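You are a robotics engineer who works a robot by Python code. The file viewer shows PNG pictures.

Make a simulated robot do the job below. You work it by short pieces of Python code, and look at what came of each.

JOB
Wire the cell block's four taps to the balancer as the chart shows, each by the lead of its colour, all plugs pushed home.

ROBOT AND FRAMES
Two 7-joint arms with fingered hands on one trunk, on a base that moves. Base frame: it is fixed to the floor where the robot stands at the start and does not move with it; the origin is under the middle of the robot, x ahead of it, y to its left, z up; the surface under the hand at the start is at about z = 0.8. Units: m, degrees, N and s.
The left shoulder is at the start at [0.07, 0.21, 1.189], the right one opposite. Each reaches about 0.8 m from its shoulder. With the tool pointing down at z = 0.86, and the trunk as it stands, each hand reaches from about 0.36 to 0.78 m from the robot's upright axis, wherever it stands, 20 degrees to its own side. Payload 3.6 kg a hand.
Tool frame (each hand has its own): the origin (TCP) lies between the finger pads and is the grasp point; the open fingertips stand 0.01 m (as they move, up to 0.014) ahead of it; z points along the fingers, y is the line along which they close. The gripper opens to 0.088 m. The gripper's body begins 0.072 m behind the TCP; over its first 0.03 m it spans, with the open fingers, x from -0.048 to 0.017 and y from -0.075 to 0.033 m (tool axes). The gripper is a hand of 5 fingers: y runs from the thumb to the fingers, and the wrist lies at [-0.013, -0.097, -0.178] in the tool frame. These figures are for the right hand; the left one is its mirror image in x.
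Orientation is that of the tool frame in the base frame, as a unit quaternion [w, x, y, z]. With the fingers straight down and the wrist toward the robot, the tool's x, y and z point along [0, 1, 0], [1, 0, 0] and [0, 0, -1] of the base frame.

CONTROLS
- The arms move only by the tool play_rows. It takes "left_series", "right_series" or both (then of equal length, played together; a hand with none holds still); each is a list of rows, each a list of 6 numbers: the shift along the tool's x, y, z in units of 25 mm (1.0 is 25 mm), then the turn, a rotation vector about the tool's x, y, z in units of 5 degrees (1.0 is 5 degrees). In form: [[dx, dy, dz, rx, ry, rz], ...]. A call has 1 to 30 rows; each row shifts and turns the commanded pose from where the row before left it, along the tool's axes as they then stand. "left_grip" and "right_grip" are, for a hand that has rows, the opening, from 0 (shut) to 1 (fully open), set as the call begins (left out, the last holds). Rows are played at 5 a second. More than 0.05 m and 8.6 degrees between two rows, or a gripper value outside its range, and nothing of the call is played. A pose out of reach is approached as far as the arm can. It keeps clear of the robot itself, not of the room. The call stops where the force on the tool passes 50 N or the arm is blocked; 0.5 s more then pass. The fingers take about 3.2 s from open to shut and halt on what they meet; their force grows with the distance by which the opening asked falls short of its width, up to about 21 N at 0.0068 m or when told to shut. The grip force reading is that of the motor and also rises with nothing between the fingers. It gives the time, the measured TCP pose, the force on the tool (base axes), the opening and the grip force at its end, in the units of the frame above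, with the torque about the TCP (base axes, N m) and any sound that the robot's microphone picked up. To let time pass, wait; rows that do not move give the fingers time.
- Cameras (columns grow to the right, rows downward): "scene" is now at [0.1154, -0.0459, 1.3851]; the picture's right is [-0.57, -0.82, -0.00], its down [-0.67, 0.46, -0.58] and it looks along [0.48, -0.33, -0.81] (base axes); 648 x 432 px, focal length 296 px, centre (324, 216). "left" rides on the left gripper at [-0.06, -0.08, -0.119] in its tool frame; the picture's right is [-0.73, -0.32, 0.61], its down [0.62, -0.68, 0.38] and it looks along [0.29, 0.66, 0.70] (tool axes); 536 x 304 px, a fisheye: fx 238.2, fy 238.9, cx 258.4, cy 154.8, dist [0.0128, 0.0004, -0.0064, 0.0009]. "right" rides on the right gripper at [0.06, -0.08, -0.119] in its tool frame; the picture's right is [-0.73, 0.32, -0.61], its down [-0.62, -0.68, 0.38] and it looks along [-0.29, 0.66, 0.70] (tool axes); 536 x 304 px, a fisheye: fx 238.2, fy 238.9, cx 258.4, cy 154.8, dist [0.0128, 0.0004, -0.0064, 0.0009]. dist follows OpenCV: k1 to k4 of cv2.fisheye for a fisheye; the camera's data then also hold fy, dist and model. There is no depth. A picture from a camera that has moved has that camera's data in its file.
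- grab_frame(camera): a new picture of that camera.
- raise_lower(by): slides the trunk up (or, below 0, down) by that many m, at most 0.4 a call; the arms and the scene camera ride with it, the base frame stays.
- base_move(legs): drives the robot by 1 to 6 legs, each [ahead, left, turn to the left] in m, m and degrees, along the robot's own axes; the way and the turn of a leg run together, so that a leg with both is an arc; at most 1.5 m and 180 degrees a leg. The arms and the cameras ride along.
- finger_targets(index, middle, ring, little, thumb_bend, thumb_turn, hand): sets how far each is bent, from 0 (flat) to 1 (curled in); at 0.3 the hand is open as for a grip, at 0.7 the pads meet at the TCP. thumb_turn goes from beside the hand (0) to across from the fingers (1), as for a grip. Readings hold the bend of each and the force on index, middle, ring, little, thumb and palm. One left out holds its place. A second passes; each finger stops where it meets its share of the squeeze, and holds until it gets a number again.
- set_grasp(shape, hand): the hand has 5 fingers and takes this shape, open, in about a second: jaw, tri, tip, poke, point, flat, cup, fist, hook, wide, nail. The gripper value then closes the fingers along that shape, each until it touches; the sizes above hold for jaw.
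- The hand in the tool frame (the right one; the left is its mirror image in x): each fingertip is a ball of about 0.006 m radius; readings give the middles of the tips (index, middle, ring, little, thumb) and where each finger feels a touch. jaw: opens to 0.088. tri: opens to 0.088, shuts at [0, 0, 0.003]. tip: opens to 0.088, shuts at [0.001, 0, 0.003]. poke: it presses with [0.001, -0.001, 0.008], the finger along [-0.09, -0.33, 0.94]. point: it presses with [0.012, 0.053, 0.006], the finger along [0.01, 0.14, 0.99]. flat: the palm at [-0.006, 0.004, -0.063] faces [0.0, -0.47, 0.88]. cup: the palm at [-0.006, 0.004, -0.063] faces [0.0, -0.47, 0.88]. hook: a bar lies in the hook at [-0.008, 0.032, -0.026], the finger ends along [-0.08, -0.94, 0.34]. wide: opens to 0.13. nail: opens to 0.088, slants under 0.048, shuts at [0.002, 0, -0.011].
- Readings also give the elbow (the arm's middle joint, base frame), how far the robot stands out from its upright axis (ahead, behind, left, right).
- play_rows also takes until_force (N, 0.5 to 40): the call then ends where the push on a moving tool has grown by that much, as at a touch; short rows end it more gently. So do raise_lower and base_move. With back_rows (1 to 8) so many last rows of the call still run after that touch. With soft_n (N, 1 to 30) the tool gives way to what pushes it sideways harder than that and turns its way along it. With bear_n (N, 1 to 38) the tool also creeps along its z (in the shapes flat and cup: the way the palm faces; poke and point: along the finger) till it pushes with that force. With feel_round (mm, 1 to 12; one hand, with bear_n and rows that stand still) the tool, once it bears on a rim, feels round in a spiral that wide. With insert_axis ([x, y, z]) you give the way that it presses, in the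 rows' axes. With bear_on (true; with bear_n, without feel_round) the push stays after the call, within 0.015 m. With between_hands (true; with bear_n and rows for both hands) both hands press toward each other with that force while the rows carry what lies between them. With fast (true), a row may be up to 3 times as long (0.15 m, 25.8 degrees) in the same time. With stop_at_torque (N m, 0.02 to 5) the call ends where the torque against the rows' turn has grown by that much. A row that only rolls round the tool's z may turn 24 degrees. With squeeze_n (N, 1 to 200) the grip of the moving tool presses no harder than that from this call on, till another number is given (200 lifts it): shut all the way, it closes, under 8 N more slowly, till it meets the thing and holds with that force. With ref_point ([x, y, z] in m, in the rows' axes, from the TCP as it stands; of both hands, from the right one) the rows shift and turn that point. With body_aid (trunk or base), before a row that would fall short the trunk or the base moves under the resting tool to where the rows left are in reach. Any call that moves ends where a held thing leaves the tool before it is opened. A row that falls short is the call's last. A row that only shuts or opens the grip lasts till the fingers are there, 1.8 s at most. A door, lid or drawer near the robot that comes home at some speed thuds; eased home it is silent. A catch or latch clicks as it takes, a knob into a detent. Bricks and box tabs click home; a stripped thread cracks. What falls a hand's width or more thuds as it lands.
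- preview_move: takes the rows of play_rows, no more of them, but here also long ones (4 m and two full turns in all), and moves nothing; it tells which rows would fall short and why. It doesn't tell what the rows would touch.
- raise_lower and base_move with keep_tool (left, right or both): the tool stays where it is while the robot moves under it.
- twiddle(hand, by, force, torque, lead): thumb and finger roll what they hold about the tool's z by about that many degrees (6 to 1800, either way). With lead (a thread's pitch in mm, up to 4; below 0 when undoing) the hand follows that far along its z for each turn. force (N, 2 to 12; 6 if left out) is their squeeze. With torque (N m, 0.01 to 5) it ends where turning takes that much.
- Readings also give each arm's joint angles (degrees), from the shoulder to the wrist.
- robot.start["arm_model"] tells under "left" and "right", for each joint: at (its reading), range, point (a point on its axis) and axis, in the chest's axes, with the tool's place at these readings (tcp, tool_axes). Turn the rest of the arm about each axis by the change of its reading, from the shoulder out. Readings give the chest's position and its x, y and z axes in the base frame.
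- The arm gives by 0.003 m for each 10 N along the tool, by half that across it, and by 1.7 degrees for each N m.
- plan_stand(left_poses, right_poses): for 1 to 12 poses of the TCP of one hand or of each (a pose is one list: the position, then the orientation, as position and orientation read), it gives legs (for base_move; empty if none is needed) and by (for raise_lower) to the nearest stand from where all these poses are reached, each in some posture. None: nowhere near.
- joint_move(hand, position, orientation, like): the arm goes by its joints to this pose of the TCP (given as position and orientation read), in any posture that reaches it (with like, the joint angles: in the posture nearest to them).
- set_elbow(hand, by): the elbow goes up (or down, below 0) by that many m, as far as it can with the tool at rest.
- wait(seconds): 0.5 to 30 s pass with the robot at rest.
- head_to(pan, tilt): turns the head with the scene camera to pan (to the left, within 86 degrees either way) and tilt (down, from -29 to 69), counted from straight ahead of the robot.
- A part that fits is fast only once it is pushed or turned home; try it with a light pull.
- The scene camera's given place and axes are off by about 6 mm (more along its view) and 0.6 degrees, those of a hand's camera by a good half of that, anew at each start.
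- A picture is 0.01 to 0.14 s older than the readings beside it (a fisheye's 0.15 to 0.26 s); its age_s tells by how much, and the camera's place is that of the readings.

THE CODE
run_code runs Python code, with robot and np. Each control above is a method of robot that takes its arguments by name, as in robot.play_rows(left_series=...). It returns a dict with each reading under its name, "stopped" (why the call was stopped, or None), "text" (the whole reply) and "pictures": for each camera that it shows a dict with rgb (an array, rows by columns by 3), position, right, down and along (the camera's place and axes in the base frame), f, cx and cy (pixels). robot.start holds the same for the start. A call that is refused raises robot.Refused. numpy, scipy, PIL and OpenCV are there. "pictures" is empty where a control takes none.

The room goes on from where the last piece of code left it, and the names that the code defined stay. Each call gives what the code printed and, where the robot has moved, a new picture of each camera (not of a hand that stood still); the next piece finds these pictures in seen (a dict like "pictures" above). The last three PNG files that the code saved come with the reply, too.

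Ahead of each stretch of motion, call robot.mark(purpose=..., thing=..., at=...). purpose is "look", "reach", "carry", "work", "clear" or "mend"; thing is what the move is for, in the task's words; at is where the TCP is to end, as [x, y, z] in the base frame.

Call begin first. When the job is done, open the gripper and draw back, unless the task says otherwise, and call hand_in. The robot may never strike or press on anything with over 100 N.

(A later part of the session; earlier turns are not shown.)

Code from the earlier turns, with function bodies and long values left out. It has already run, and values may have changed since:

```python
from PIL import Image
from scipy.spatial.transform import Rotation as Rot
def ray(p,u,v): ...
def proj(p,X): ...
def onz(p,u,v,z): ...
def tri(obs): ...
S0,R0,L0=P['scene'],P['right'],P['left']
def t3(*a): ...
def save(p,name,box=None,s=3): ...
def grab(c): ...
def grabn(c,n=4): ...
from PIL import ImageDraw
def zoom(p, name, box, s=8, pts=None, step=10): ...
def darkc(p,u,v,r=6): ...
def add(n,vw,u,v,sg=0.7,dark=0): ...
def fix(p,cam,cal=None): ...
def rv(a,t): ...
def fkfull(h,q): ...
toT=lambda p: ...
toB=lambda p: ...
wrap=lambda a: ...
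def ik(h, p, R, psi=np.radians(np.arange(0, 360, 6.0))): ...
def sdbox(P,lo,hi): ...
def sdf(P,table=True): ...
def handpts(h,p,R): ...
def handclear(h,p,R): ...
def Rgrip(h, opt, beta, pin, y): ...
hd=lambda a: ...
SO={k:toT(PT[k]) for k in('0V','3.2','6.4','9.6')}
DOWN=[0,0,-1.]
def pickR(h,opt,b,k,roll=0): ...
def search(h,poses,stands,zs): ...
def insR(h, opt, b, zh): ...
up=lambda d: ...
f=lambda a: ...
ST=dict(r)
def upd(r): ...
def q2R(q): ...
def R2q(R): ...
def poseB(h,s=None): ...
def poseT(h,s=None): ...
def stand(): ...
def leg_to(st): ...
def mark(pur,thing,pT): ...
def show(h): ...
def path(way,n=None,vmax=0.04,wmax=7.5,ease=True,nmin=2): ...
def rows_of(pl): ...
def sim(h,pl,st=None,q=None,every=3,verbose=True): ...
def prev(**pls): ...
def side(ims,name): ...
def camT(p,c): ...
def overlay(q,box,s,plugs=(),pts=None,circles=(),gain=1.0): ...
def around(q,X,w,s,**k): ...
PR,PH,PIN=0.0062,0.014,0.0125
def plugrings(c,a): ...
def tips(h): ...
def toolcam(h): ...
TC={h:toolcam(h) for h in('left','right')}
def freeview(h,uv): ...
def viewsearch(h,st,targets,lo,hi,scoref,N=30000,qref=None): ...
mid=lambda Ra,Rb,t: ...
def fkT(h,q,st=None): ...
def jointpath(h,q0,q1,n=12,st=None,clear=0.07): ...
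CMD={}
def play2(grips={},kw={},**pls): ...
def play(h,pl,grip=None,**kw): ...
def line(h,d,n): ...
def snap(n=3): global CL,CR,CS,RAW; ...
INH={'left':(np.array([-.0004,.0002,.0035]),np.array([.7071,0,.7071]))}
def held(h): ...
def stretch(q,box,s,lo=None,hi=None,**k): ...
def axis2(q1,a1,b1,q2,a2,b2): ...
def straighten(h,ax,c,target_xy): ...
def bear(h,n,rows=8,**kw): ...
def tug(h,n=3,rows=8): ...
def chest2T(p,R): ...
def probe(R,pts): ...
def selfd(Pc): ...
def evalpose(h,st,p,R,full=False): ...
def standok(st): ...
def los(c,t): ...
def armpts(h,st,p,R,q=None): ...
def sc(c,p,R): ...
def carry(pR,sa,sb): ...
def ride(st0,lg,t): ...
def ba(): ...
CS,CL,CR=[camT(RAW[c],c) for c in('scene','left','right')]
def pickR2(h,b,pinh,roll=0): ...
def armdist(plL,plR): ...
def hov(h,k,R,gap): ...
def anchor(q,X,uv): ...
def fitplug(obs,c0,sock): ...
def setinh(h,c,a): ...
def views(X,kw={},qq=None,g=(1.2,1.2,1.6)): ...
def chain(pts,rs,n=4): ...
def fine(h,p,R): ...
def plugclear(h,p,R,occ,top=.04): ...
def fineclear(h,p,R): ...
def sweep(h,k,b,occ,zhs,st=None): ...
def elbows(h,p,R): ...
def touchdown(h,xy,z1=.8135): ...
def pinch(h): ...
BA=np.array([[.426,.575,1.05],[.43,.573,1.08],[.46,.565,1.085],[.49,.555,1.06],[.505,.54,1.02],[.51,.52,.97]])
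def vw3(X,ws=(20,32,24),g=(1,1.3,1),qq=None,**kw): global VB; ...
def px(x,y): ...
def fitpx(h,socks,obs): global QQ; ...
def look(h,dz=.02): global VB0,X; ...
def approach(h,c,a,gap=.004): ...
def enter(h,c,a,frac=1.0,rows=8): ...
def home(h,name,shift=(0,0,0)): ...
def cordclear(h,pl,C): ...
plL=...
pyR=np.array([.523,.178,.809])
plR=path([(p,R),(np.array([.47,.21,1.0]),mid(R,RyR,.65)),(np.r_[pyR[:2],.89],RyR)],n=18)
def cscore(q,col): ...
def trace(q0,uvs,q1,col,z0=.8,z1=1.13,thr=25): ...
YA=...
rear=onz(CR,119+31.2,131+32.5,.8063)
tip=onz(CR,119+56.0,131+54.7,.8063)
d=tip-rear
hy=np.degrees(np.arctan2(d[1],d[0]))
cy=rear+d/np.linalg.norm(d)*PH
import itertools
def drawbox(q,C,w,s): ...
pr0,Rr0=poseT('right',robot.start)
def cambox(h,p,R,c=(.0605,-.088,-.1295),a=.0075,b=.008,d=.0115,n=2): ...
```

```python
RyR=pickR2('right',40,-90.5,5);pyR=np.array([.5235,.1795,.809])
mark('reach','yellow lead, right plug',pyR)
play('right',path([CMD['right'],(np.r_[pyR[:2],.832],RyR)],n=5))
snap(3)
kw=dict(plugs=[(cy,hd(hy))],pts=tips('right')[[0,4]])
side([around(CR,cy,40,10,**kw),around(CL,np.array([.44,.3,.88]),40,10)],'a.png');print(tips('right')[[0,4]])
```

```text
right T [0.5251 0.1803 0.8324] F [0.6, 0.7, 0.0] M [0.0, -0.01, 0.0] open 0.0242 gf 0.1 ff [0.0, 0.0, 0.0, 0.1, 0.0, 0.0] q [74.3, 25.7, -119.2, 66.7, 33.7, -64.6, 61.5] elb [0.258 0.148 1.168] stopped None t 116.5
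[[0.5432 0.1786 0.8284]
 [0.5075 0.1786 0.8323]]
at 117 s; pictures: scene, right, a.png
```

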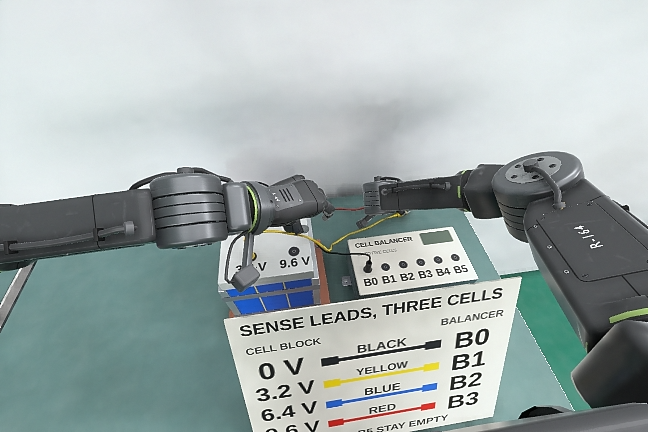

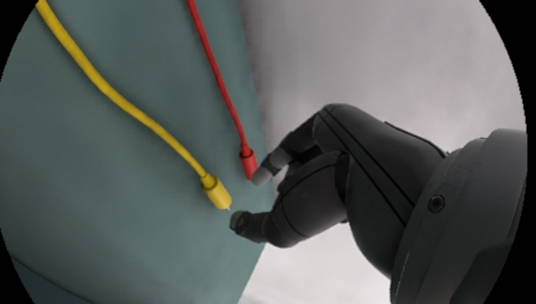

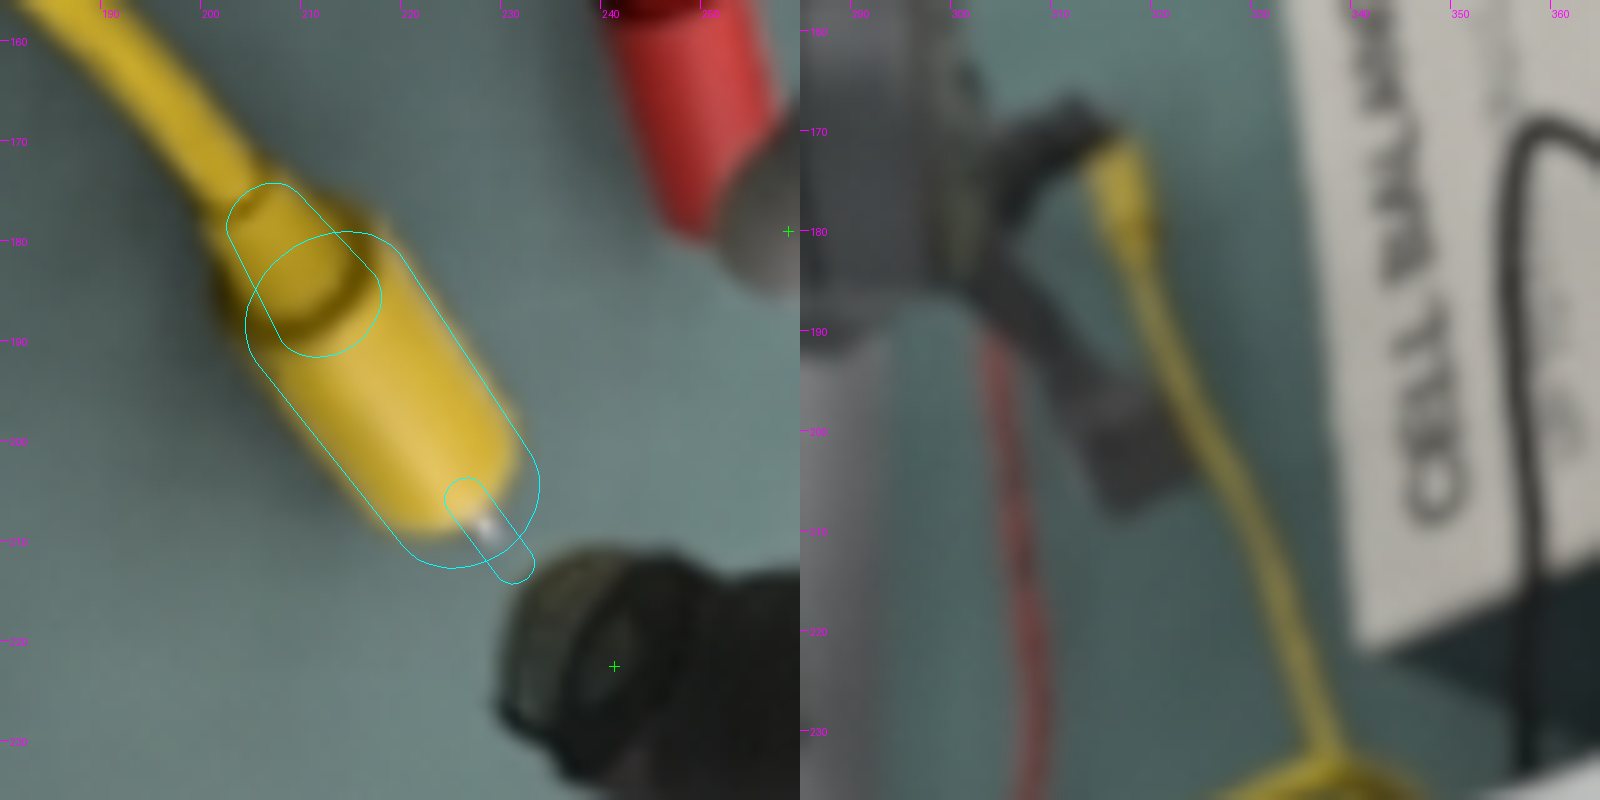

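```python
import inspect
snap(6)
show('right');show('left')
print(cy,hy,CMD['right'][0])
c3=np.r_[cy[:2],.806]
print(tips('right'))
im1=around(CR,c3,50,8,plugs=[(c3,hd(hy))],pts=tips('right')[[0,4]])
im2=around(CR,c3,50,8)
side([im1,im2],'a.png')
Image.fromarray(CR['rgb']).resize((1072,608)).save('b.png')
Image.fromarray(CS['rgb']).resize((1296,864)).save('c.png')
```

```text
right T [0.5251 0.1803 0.8324] F [0.6, 0.7, 0.0] M [0.0, -0.01, 0.0] open 0.0242 gf 0.1 ff [0.0, 0.0, 0.0, 0.1, 0.0, 0.0] q [74.3, 25.7, -119.2, 66.7, 33.7, -64.6, 61.5] elb [0.258 0.148 1.168] stopped None t 116.5
left T [0.3237 0.4344 1.0853] F [-1.2, 0.1, -0.4] M [0.05, 0.01, 0.0] open 0.0241 gf 0.0 ff [0.0, 0.0, 0.0, 0.0, 0.0, 0.1] q [78.2, 41.3, -85.6, 133.2, 45.3, -47.3, 29.7] elb [0.23  0.857 1.211] stopped None t 116.5
[0.5227 0.1749 0.8063] -81.77938592224403 [0.5235 0.1795 0.832 ]
[[0.5432 0.1786 0.8284]
 [0.5264 0.2006 0.8676]
 [0.5232 0.1943 0.882 ]
 [0.5236 0.1906 0.8931]
 [0.5075 0.1786 0.8323]]
at 117 s; pictures: a.png, b.png, c.png
```

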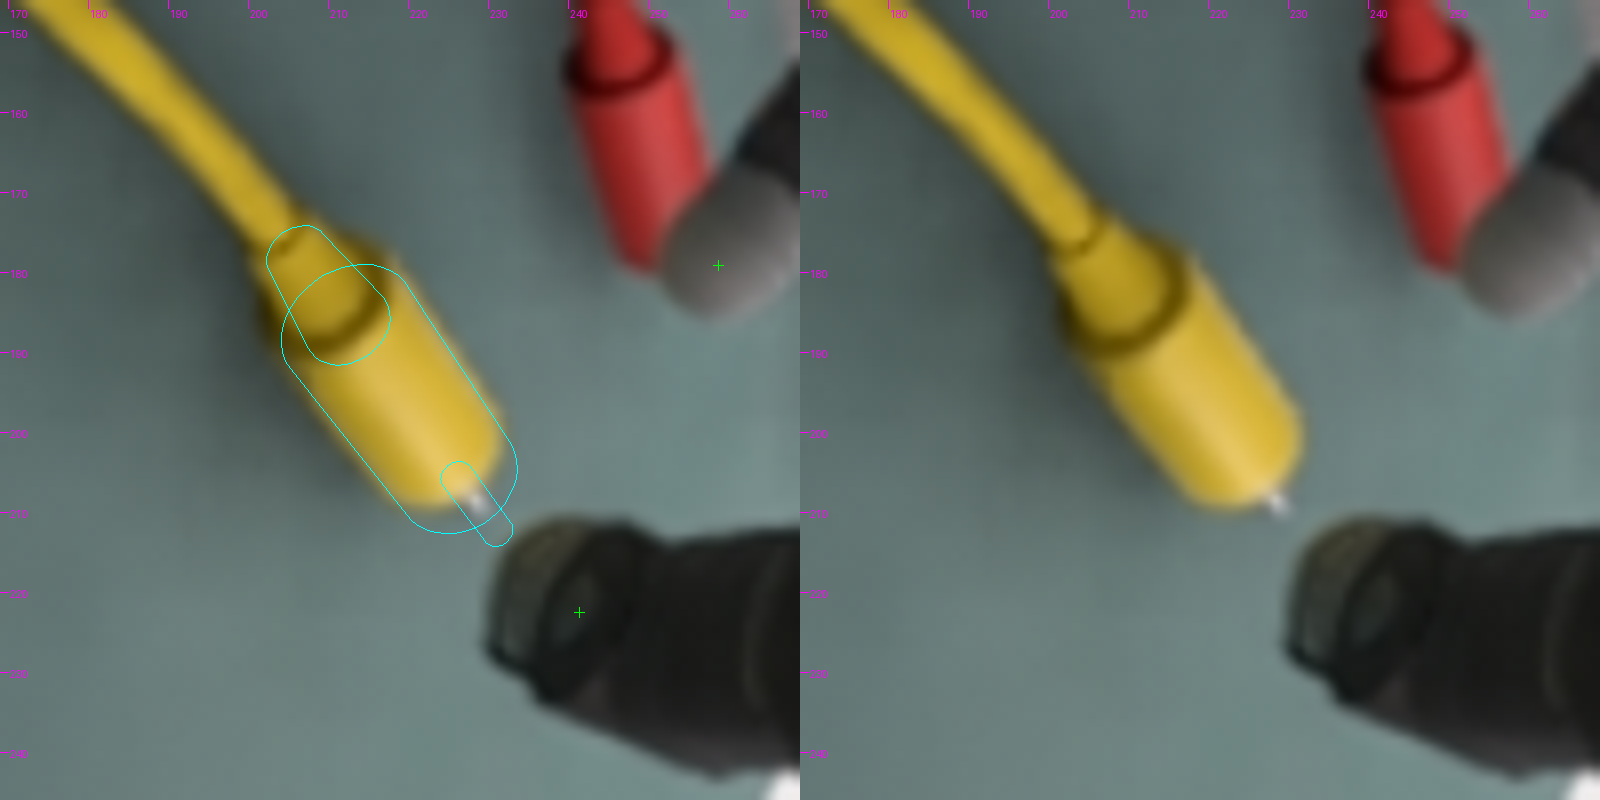

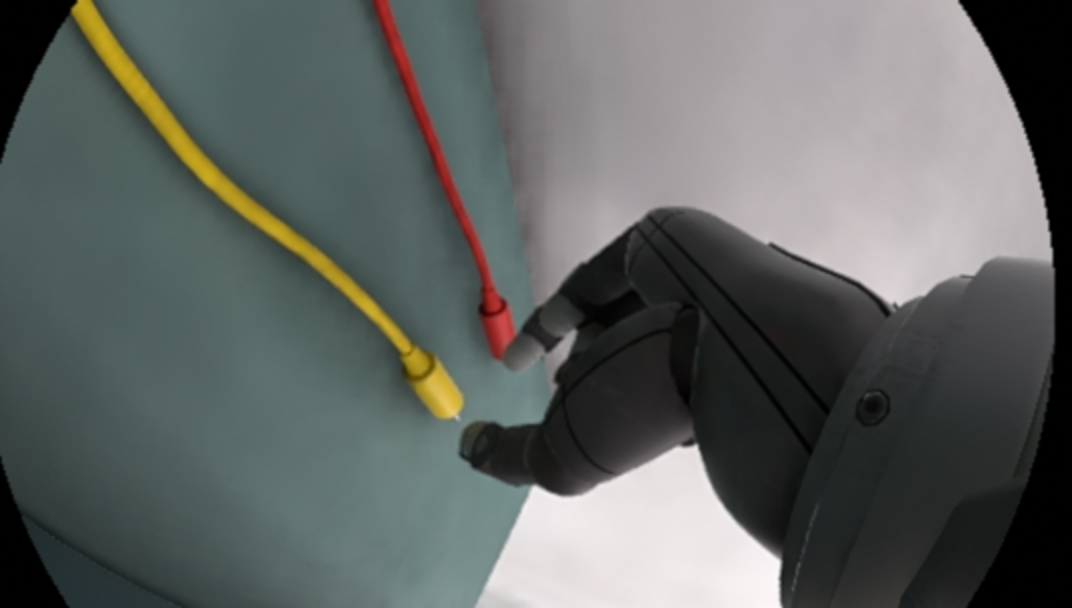

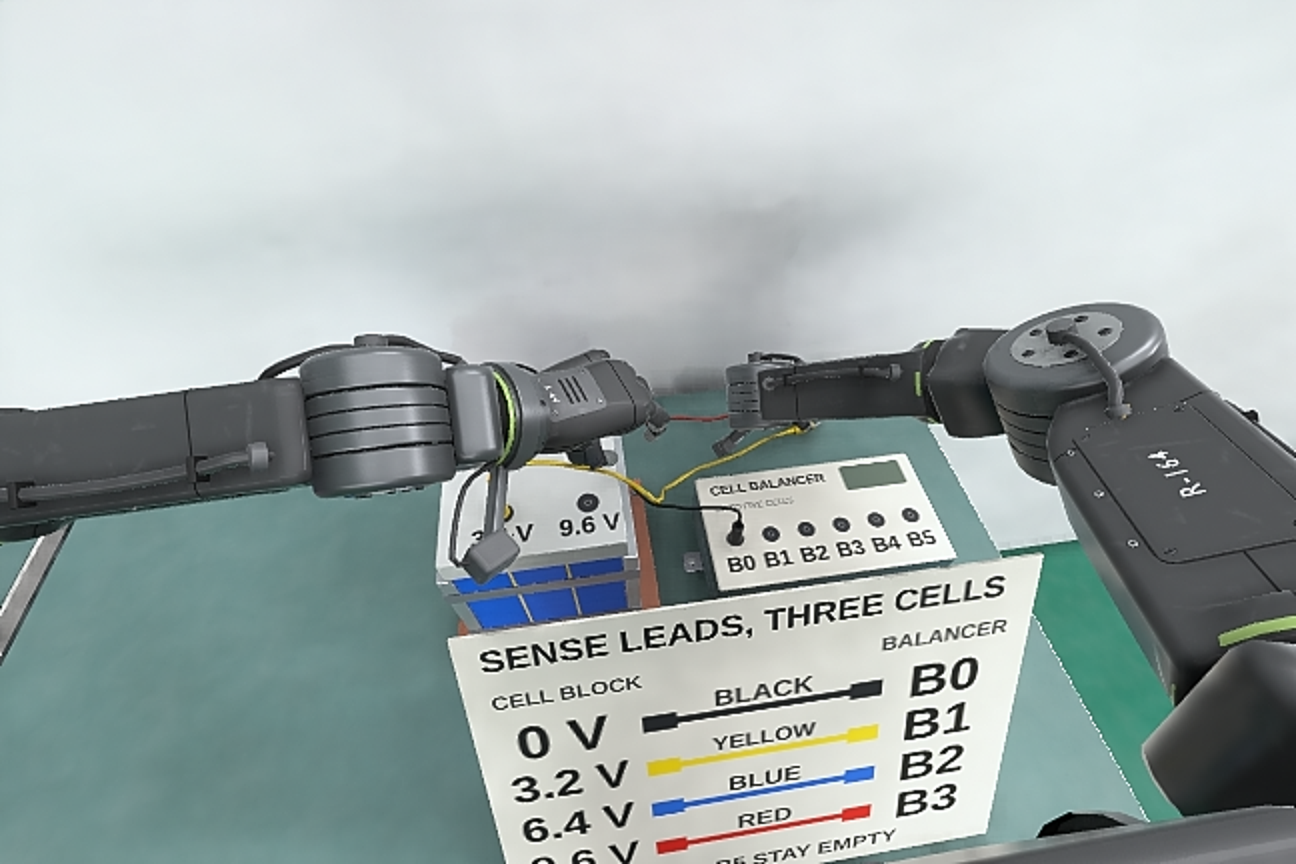

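```python
u,v=proj(CR,c3)
cn=onz(CR,u-2.2,v-3.4,.806);print(cn)
im1=around(CR,cn,35,11,plugs=[(cn,hd(-82))])
im2=around(CR,cn,35,11,plugs=[(cn,hd(-86))])
side([im1,im2],'a.png')
```

```text
[0.5222 0.1796 0.806 ]
at 117 s; pictures: a.png
```

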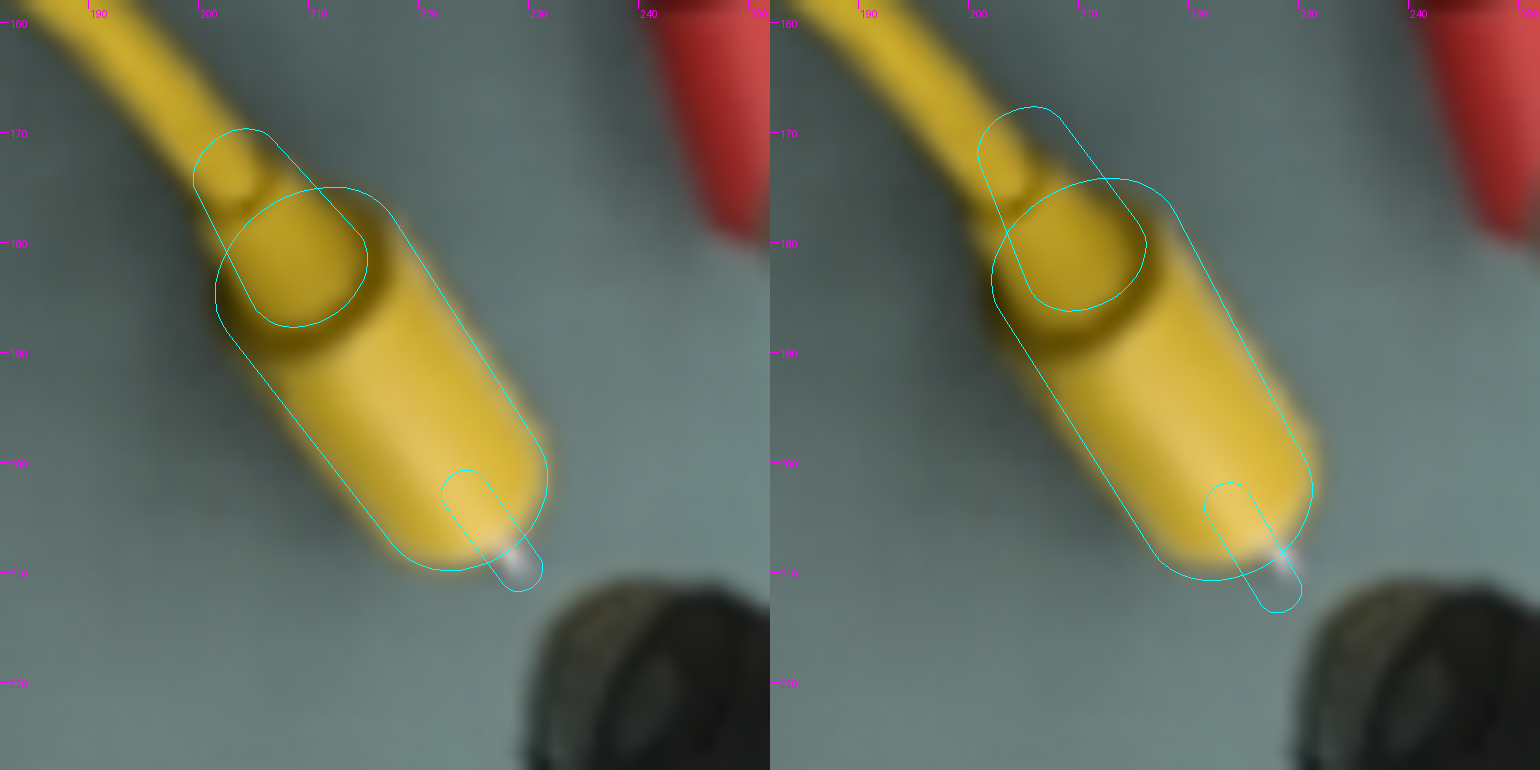

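```python
h='right'
p,R=CMD[h]
q=np.array([p[0]-.0018,p[1]+.0045,.8135])
mark('reach','yellow lead, free plug',q-up(.005))
pl=path([(p,R),(q,R)],n=4,ease=False)+[(q-up(.008*i/5),R) for i in range(1,6)]
r=play(h,pl,until_force=2.0)
print(tips(h)[[0,4]],ST.get(h+'_touch'))
snap(4)
side([around(CR,cn,50,8,plugs=[(cn,hd(-82))],pts=tips('right')[[0,4]]),around(CS,cn,50,8)],'a.png')
```

```text
right T [0.5245 0.1858 0.8114] F [-0.5, -1.4, 2.0] M [-0.01, -0.03, -0.06] open 0.0249 gf 0.1 ff [2.0, 0.1, 0.0, 0.1, 0.1, 0.0] q [71.0, 23.3, -118.7, 62.0, 32.4, -62.8, 62.2] elb [0.254 0.159 1.151] stopped stopped in row 9 (right hand): the force on the tool changed by as much as was asked; the commanded pose now lies on the row's line, as far along as the tool got t 118.8
["stopped in row 9 (right hand): the force on the tool changed by as much as was asked; the commanded pose now lies on the row's line, as far along as the tool got"]
[[0.5426 0.1841 0.8074]
 [0.5068 0.1841 0.8113]] [[0.0023, 0.0189, 0.0104], None, None, None, None]
at 119 s; pictures: scene, right, a.png
```

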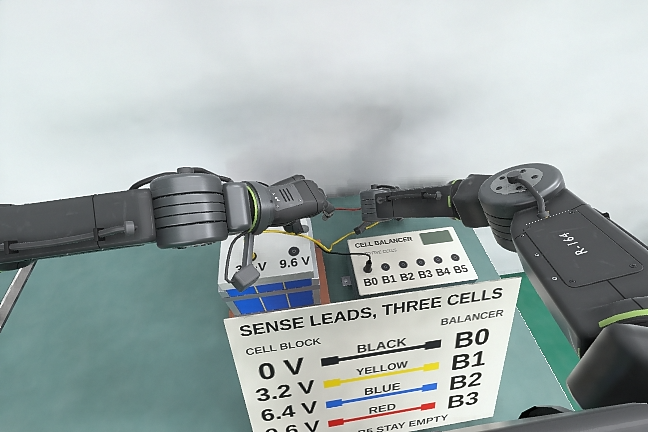

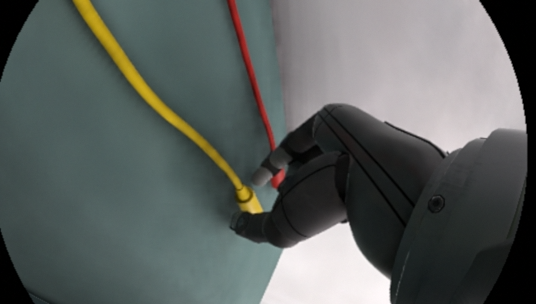

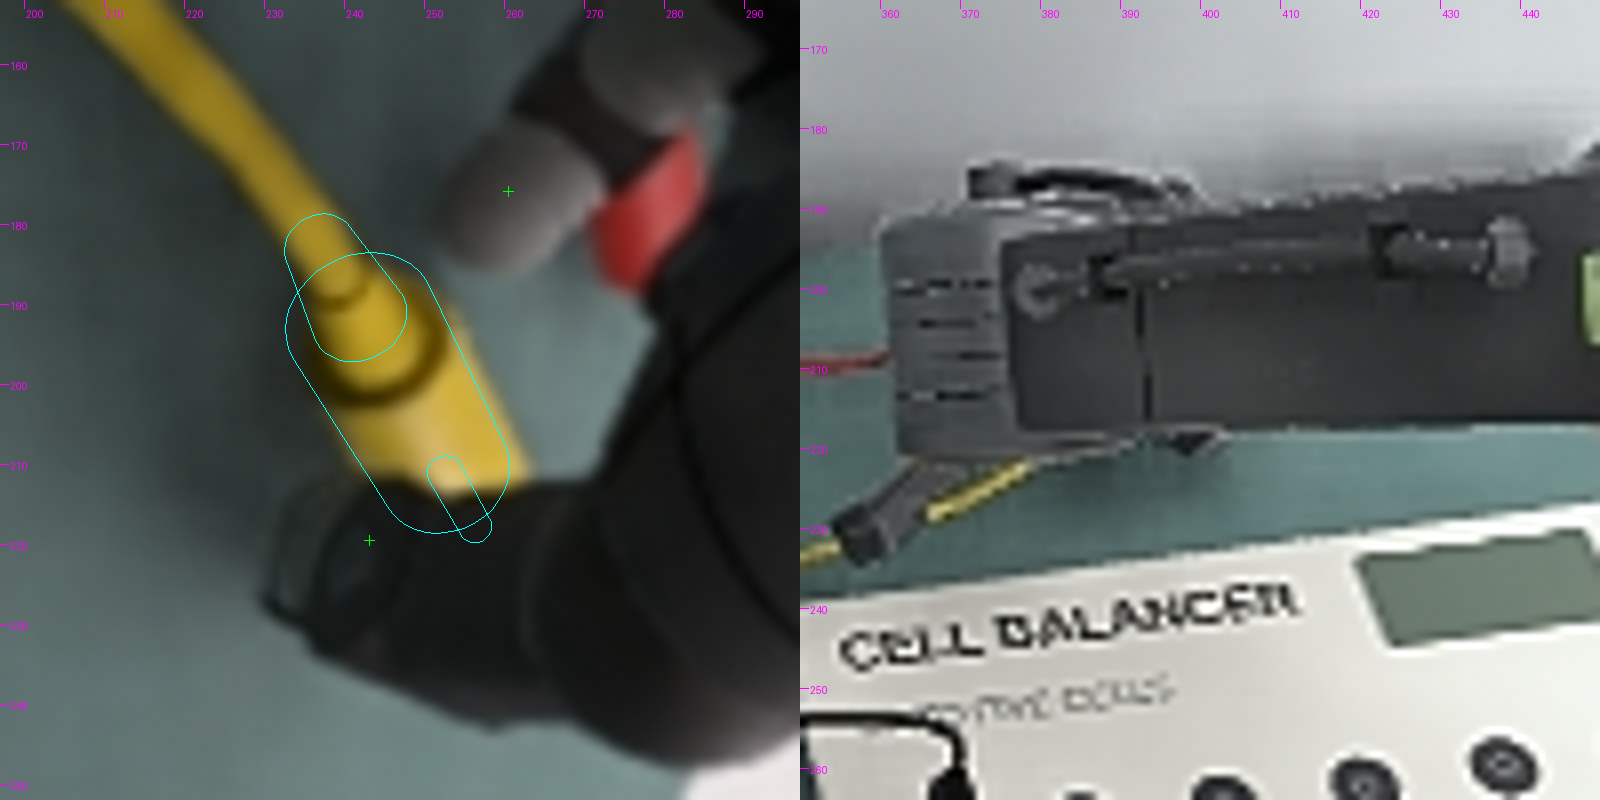

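```python
u,v=proj(CR,cn)
for z in (.806,.8075,.809):
    print(z,onz(CR,u+2.2,v+2.8,z), 'rear',onz(CR,244.3,194.6,z))
cn2=onz(CR,u+2.2,v+2.8,.8085)
side([around(CR,cn2,35,11,plugs=[(cn2,hd(-82))],pts=tips('right')[[0,4]])],'a.png')
print(tips('right')[[0,4]].mean(0))
```

```text
0.806 [0.5235 0.1745 0.806 ] rear [0.5216 0.1889 0.806 ]
0.8075 [0.5217 0.1777 0.8075] rear [0.5199 0.1917 0.8075]
0.809 [0.52   0.1808 0.809 ] rear [0.5182 0.1945 0.809 ]
[0.5247 0.1841 0.8093]
at 119 s; pictures: a.png
```

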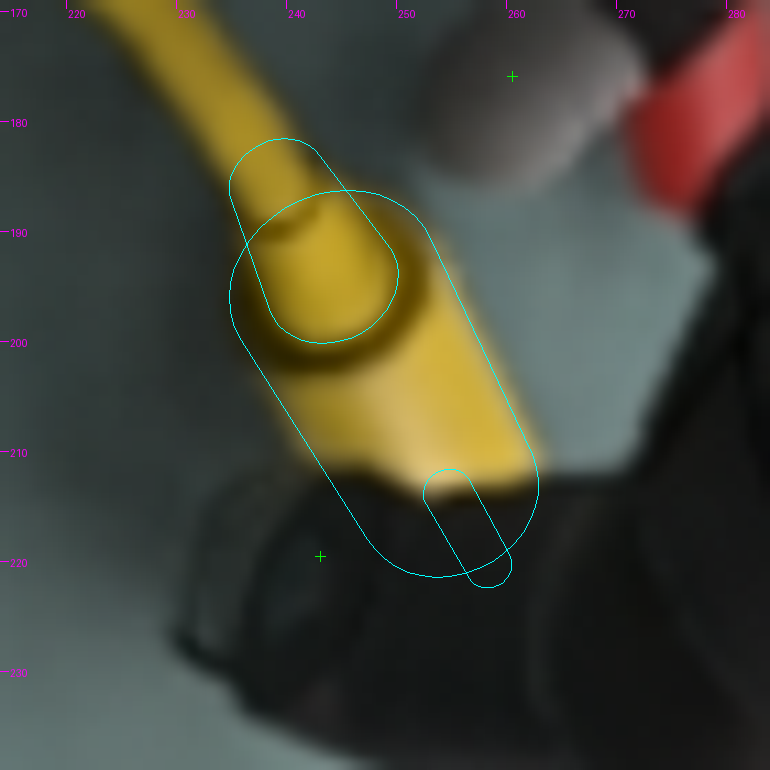

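```python
pl=line(h,np.array([-.0005,-.002,0.0]),1);pl+=[pl[-1]]*3
play(h,pl,grip=0.0);print(ST[h+'_fingertips'][0],ST[h+'_fingertips'][4],ST.get(h+'_touch'))
INH['right']=(np.array([-.002,.0015,.006]),np.array([-np.cos(np.radians(40)),0,np.sin(np.radians(40))]))
snap(4)
p,R=poseT(h)
hc=(p+R@INH[h][0],R@INH[h][1]);print(hc)
side([around(CR,hc[0],35,11,plugs=[hc],pts=tips('right')[[0,4]]),around(CR,hc[0],35,11)],'a.png')
```

```text
right T [0.5215 0.1832 0.8116] F [0.6, -0.4, 3.9] M [0.0, -0.02, 0.0] open 0.0068 gf 21.7 ff [21.1, 0.0, 0.0, 0.1, 18.8, 0.1] q [71.1, 23.6, -118.8, 62.4, 32.3, -62.8, 62.3] elb [0.255 0.157 1.15 ] stopped None t 120.3
[0.0007, 0.009, 0.0027] [-0.0002, -0.0089, 0.0016] [[0.0002, 0.007, 0.0038], None, None, None, [0.0007, -0.0061, 0.0021]]
(array([0.5227, 0.1778, 0.8082]), array([-0.0094, -1.    ,  0.0022]))
at 120 s; pictures: scene, right, a.png
```

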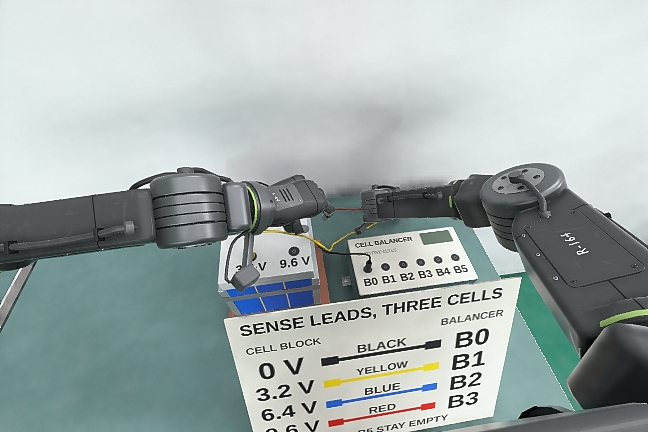

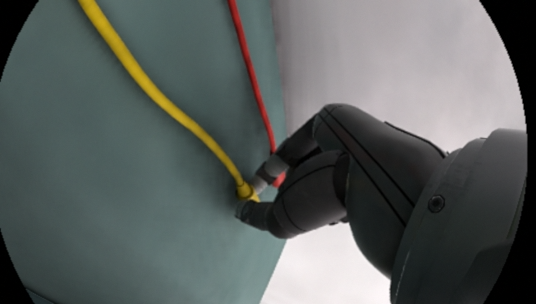

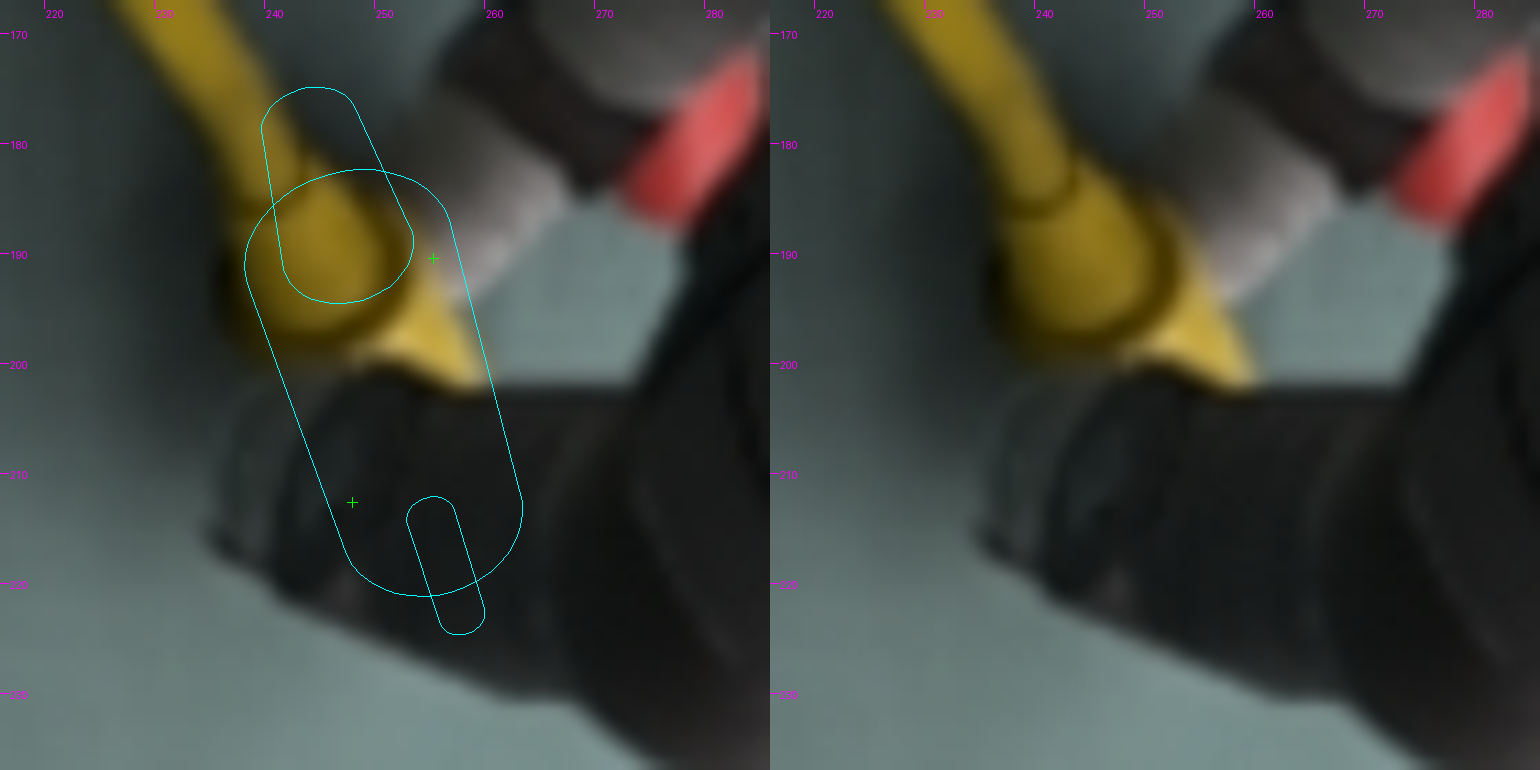

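```python
p,R=CMD[h]
ax=hd(-84);INH[h]=(np.array([-.001,.001,.0055]),R.T@ax);print(INH[h])
sweep('right','B1',40,['B0'],[110,120,130,140,150])
Ri=insR('right','C',40,130)
w=np.cross(Ri@INH[h][1],DOWN);Ri=Rot.from_rotvec(w*.6).as_matrix()@Ri
way=[(p,R),(p+np.array([.004,-.012,.05]),R),(np.array([.475,.205,.96]),mid(R,Ri,.35)),(np.array([.40,.24,.98]),mid(R,Ri,.8)),(hov(h,'B1',Ri,.014),Ri)]
pl=path(way,vmax=.03,wmax=6);print(len(pl))
sim(h,pl)
print([round(fineclear(h,*x),3) for x in pl])
print([round(plugclear(h,*x,['B0'],.075),3) for x in pl])
print(cordclear(h,pl,np.array(BA)))
print(armdist([CMD['left']]*len(pl),pl))
prev(right=pl)
```

```text
(array([-0.001 ,  0.001 ,  0.0055]), array([-0.7675,  0.1128,  0.6311]))
right B1 40 ['B0']
   zh 110 plug 0.024 cord 0.028 room 0.032 arm 0.039 [ 43.  67. -81.  99. 146. -24. -33.]
   zh 120 plug 0.021 cord 0.025 room 0.032 arm 0.048 [ 49.  64. -86.  93. 147. -36. -37.]
   zh 130 plug 0.018 cord 0.022 room 0.032 arm 0.053 [ 47.  59. -78.  86. 140. -49. -37.]
   zh 140 plug 0.016 cord 0.020 room 0.032 arm 0.054 [ 52.  55. -83.  79. 141. -59. -42.]
   zh 150 plug 0.014 cord 0.018 room 0.032 arm 0.042 [ 62.  49. -95.  72. 146. -67. -50.]
20
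0 [0.524 0.184 0.811] [  71.   23. -119.   61.   33.  -62.   61.] elb [0.26 0.14 1.16] arm 0.050 self 0.097 hand 0.002 jm 19 dq 1
3 [0.528 0.172 0.859] [  77.   29. -119.   70.   35.  -65.   59.] elb [0.26 0.12 1.19] arm 0.075 self 0.108 hand 0.032 jm 16 dq 4
6 [0.503 0.188 0.932] [  93.   41. -121.   88.   55.  -56.   50.] elb [0.23 0.06 1.27] arm 0.129 self 0.128 hand 0.077 jm 25 dq 7
9 [0.466 0.21  0.965] [ 102.   50. -125.   95.   78.  -44.   35.] elb [0.19 0.02 1.3 ] arm 0.148 self 0.139 hand 0.108 jm 22 dq 9
12 [0.434 0.224 0.976] [ 103.   56. -127.   94.  112.  -37.    6.] elb [0.16 0.   1.3 ] arm 0.149 self 0.146 hand 0.108 jm 20 dq 12
15 [0.393 0.244 0.978] [  98.   60. -126.   92.  143.  -41.  -23.] elb [ 0.15 -0.01  1.28] arm 0.132 self 0.151 hand 0.092 jm 21 dq 9
18 [0.345 0.277 0.927] [  80.   60. -117.   90.  158.  -43.  -41.] elb [ 0.15 -0.01  1.22] arm 0.079 self 0.151 hand 0.032 jm 6 dq 5
19 [0.339 0.281 0.92 ] [  77.   60. -115.   89.  160.  -44.  -43.] elb [ 0.15 -0.01  1.22] arm 0.073 self 0.150 hand 0.024 jm 4 dq 3
[np.float64(0.001), np.float64(0.008), np.float64(0.018), np.float64(0.036), np.float64(0.058), np.float64(0.067), np.float64(0.079), np.float64(0.084), np.float64(0.086), np.float64(0.087), np.float64(0.089), np.float64(0.091), np.float64(0.092), np.float64(0.091), np.float64(0.092), np.float64(0.091), np.float64(0.075), np.float64(0.055), np.float64(0.039), np.float64(0.03)]
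[np.float64(0.064), np.float64(0.067), np.float64(0.075), np.float64(0.086), np.float64(0.092), np.float64(0.096), np.float64(0.109), np.float64(0.125), np.float64(0.141), np.float64(0.154), np.float64(0.147), np.float64(0.138), np.float64(0.129), np.float64(0.119), np.float64(0.107), np.float64(0.093), np.float64(0.067), np.float64(0.046), np.float64(0.033), np.float64(0.026)]
[0.196, 0.198, 0.204, 0.21, 0.217, 0.227, 0.242, 0.26, 0.279, 0.285, 0.284, 0.282, 0.281, 0.279, 0.276, 0.273, 0.267, 0.264, 0.263, 0.263]
0.128
every row is in reach
at 120 s; pictures: scene
```

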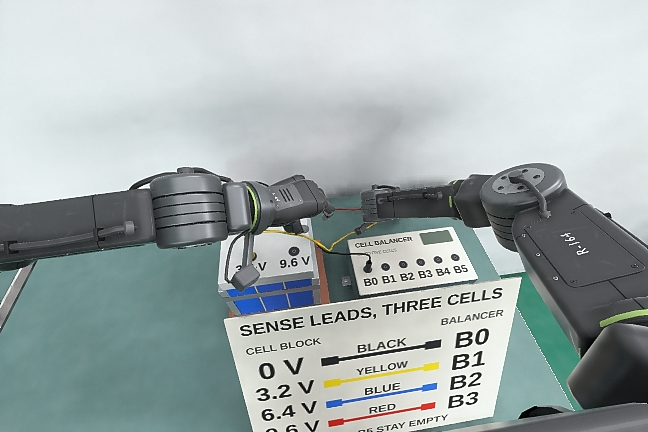

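```python
mark('carry','yellow lead plug to B1',pl[-1][0])
play(h,pl)
S=SO['B1'];look(h,.025)
```

```text
right T [0.3351 0.2804 0.9187] F [0.4, -0.6, -1.0] M [0.01, 0.03, -0.02] open 0.0075 gf 9.2 ff [8.1, 0.0, 0.1, 0.0, 8.5, 0.0] q [59.6, 62.3, -90.9, 90.7, 142.5, -47.4, -31.6] elb [ 0.127 -0.001  1.173] stopped None t 124.7
[0.0007, 0.009, 0.0027] [-0.0002, -0.0093, 0.0018]
at 125 s; pictures: scene, right, b.png, a.png
```

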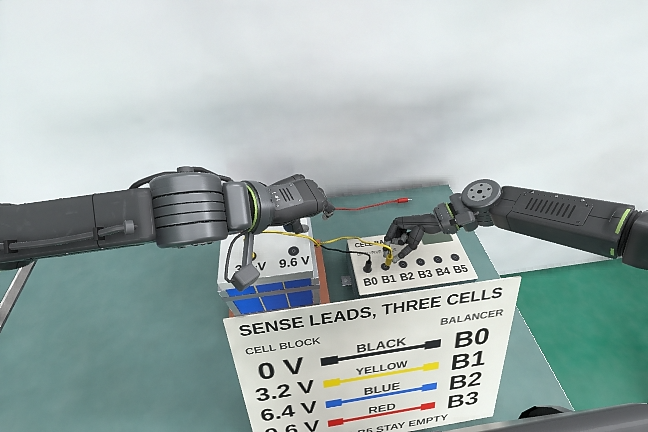

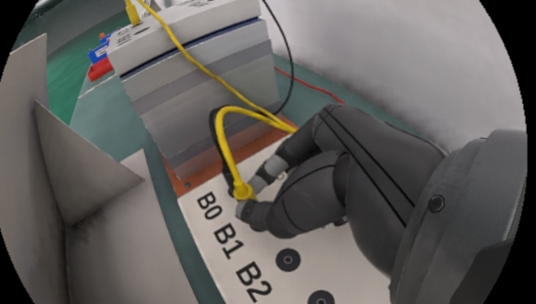

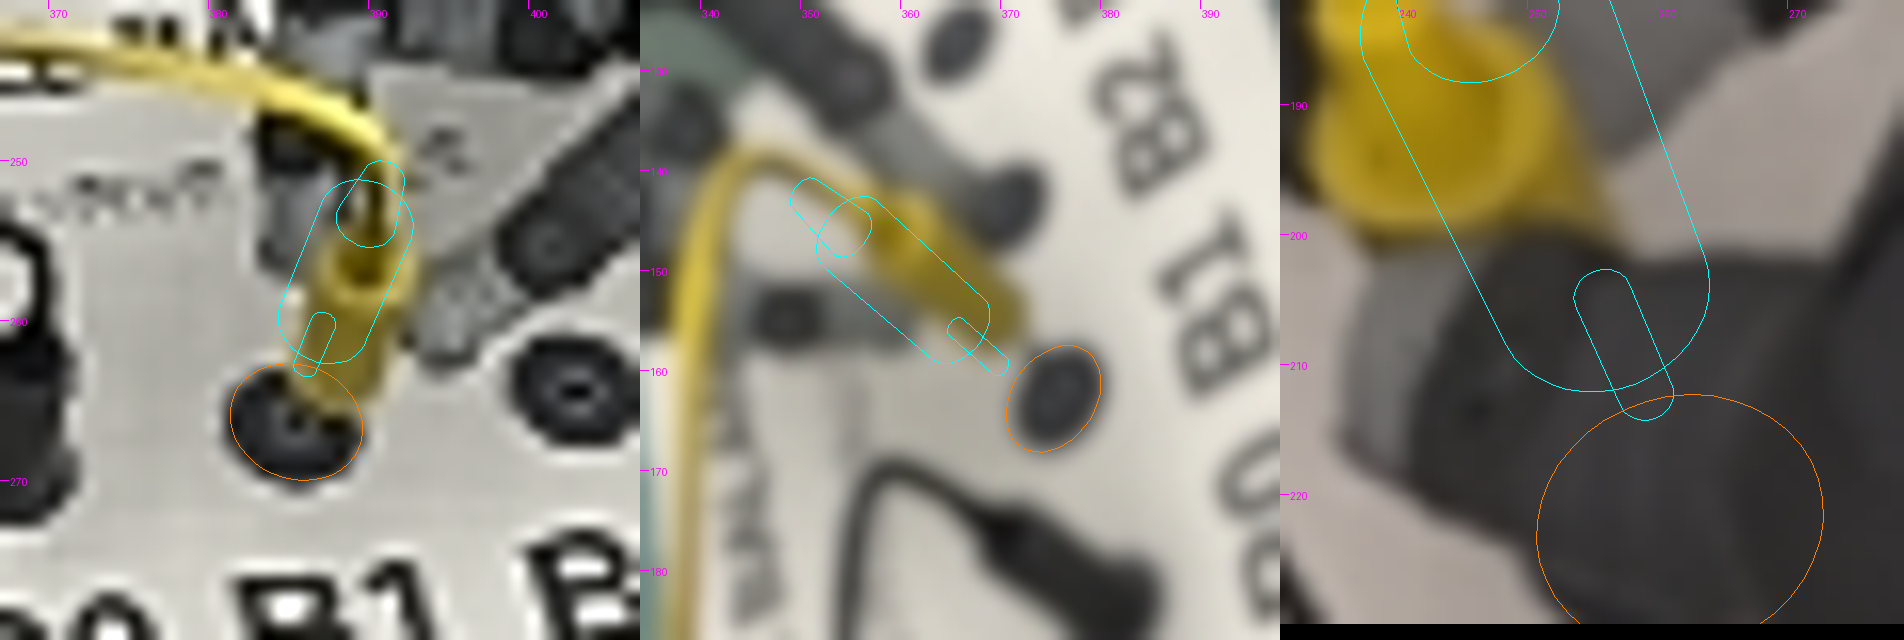

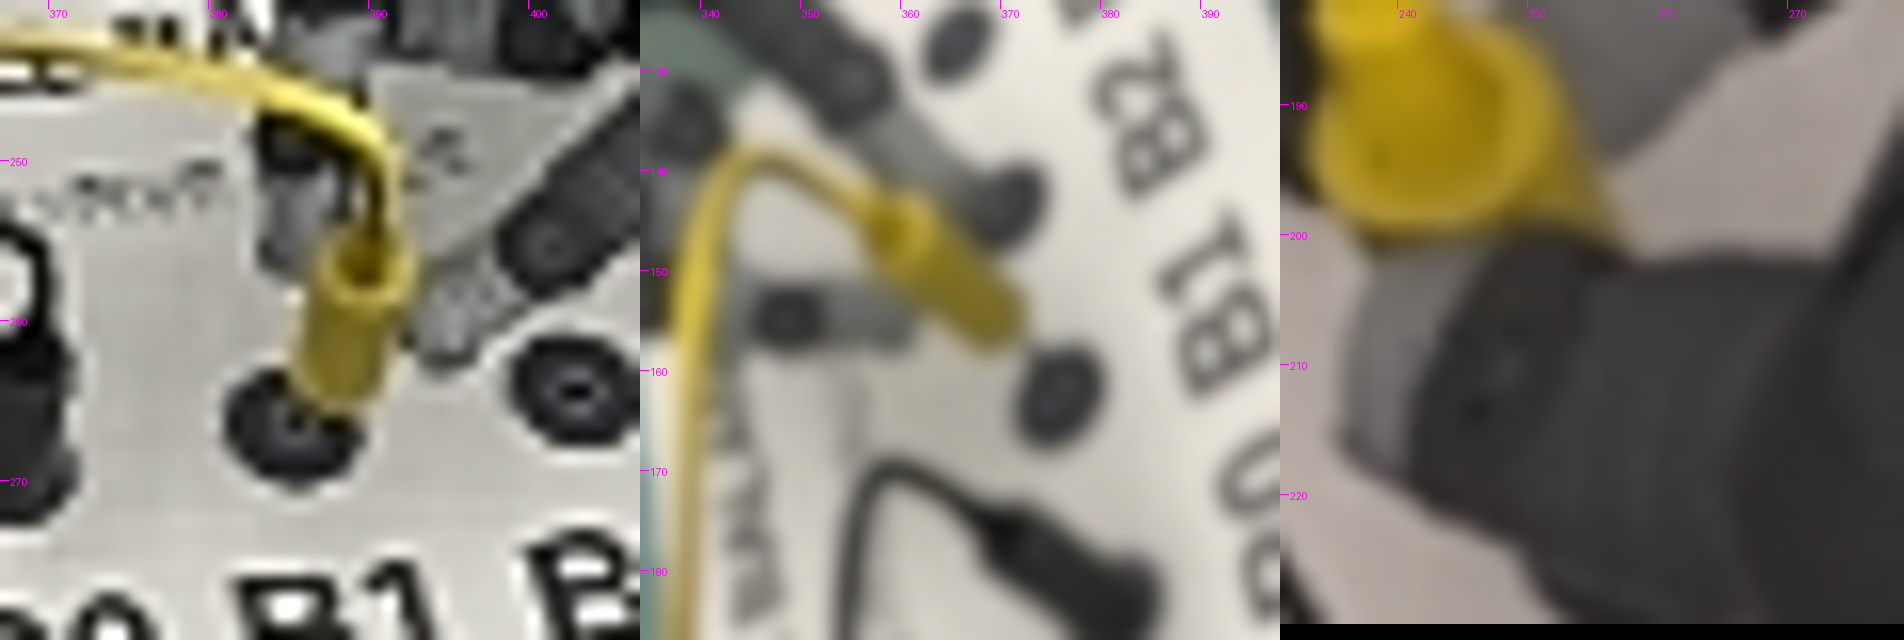

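```python
c,a=fitpx(h,[(295,425),(1059,396)],[(-PH,364,268,.3),(PH,337,375,.3),(-PH,895,228,.3),(PH,992,320,.3),(None,850,200,.6)])
```

```text
res [ 0.4 -0.  -0.6  1.1 -0.9 -0.6  0.8  0.1  1.  -0.2 -0.  -0.2]
centre-sock mm [-3.4 -0.9 35.9] axis [ 0.065 -0.055 -0.996] tilt 4.9 tip-sock mm [-1.7 -2.4  9.5] sd [1.  1.2]
(array([-0.0038, -0.0019,  0.0097]), array([-0.818 ,  0.0815,  0.5695]))
at 125 s; pictures: none, as the robot has not moved
```

```python
mark('carry','yellow lead plug to B1',CMD[h][0]-up(.006))
approach(h,c,a)
```

```text
right T [0.3397 0.2798 0.9125] F [0.2, 0.1, -0.8] M [-0.03, -0.01, -0.01] open 0.0076 gf 9.7 ff [8.0, 0.1, 0.1, 0.1, 8.5, 0.0] q [57.0, 59.3, -89.3, 84.6, 147.1, -52.1, -34.0] elb [0.132 0.008 1.161] stopped None t 126.0
[0.0007, 0.009, 0.0027] [0.001, -0.0097, 0.0024]
at 126 s; pictures: scene, right, b.png, a.png
```

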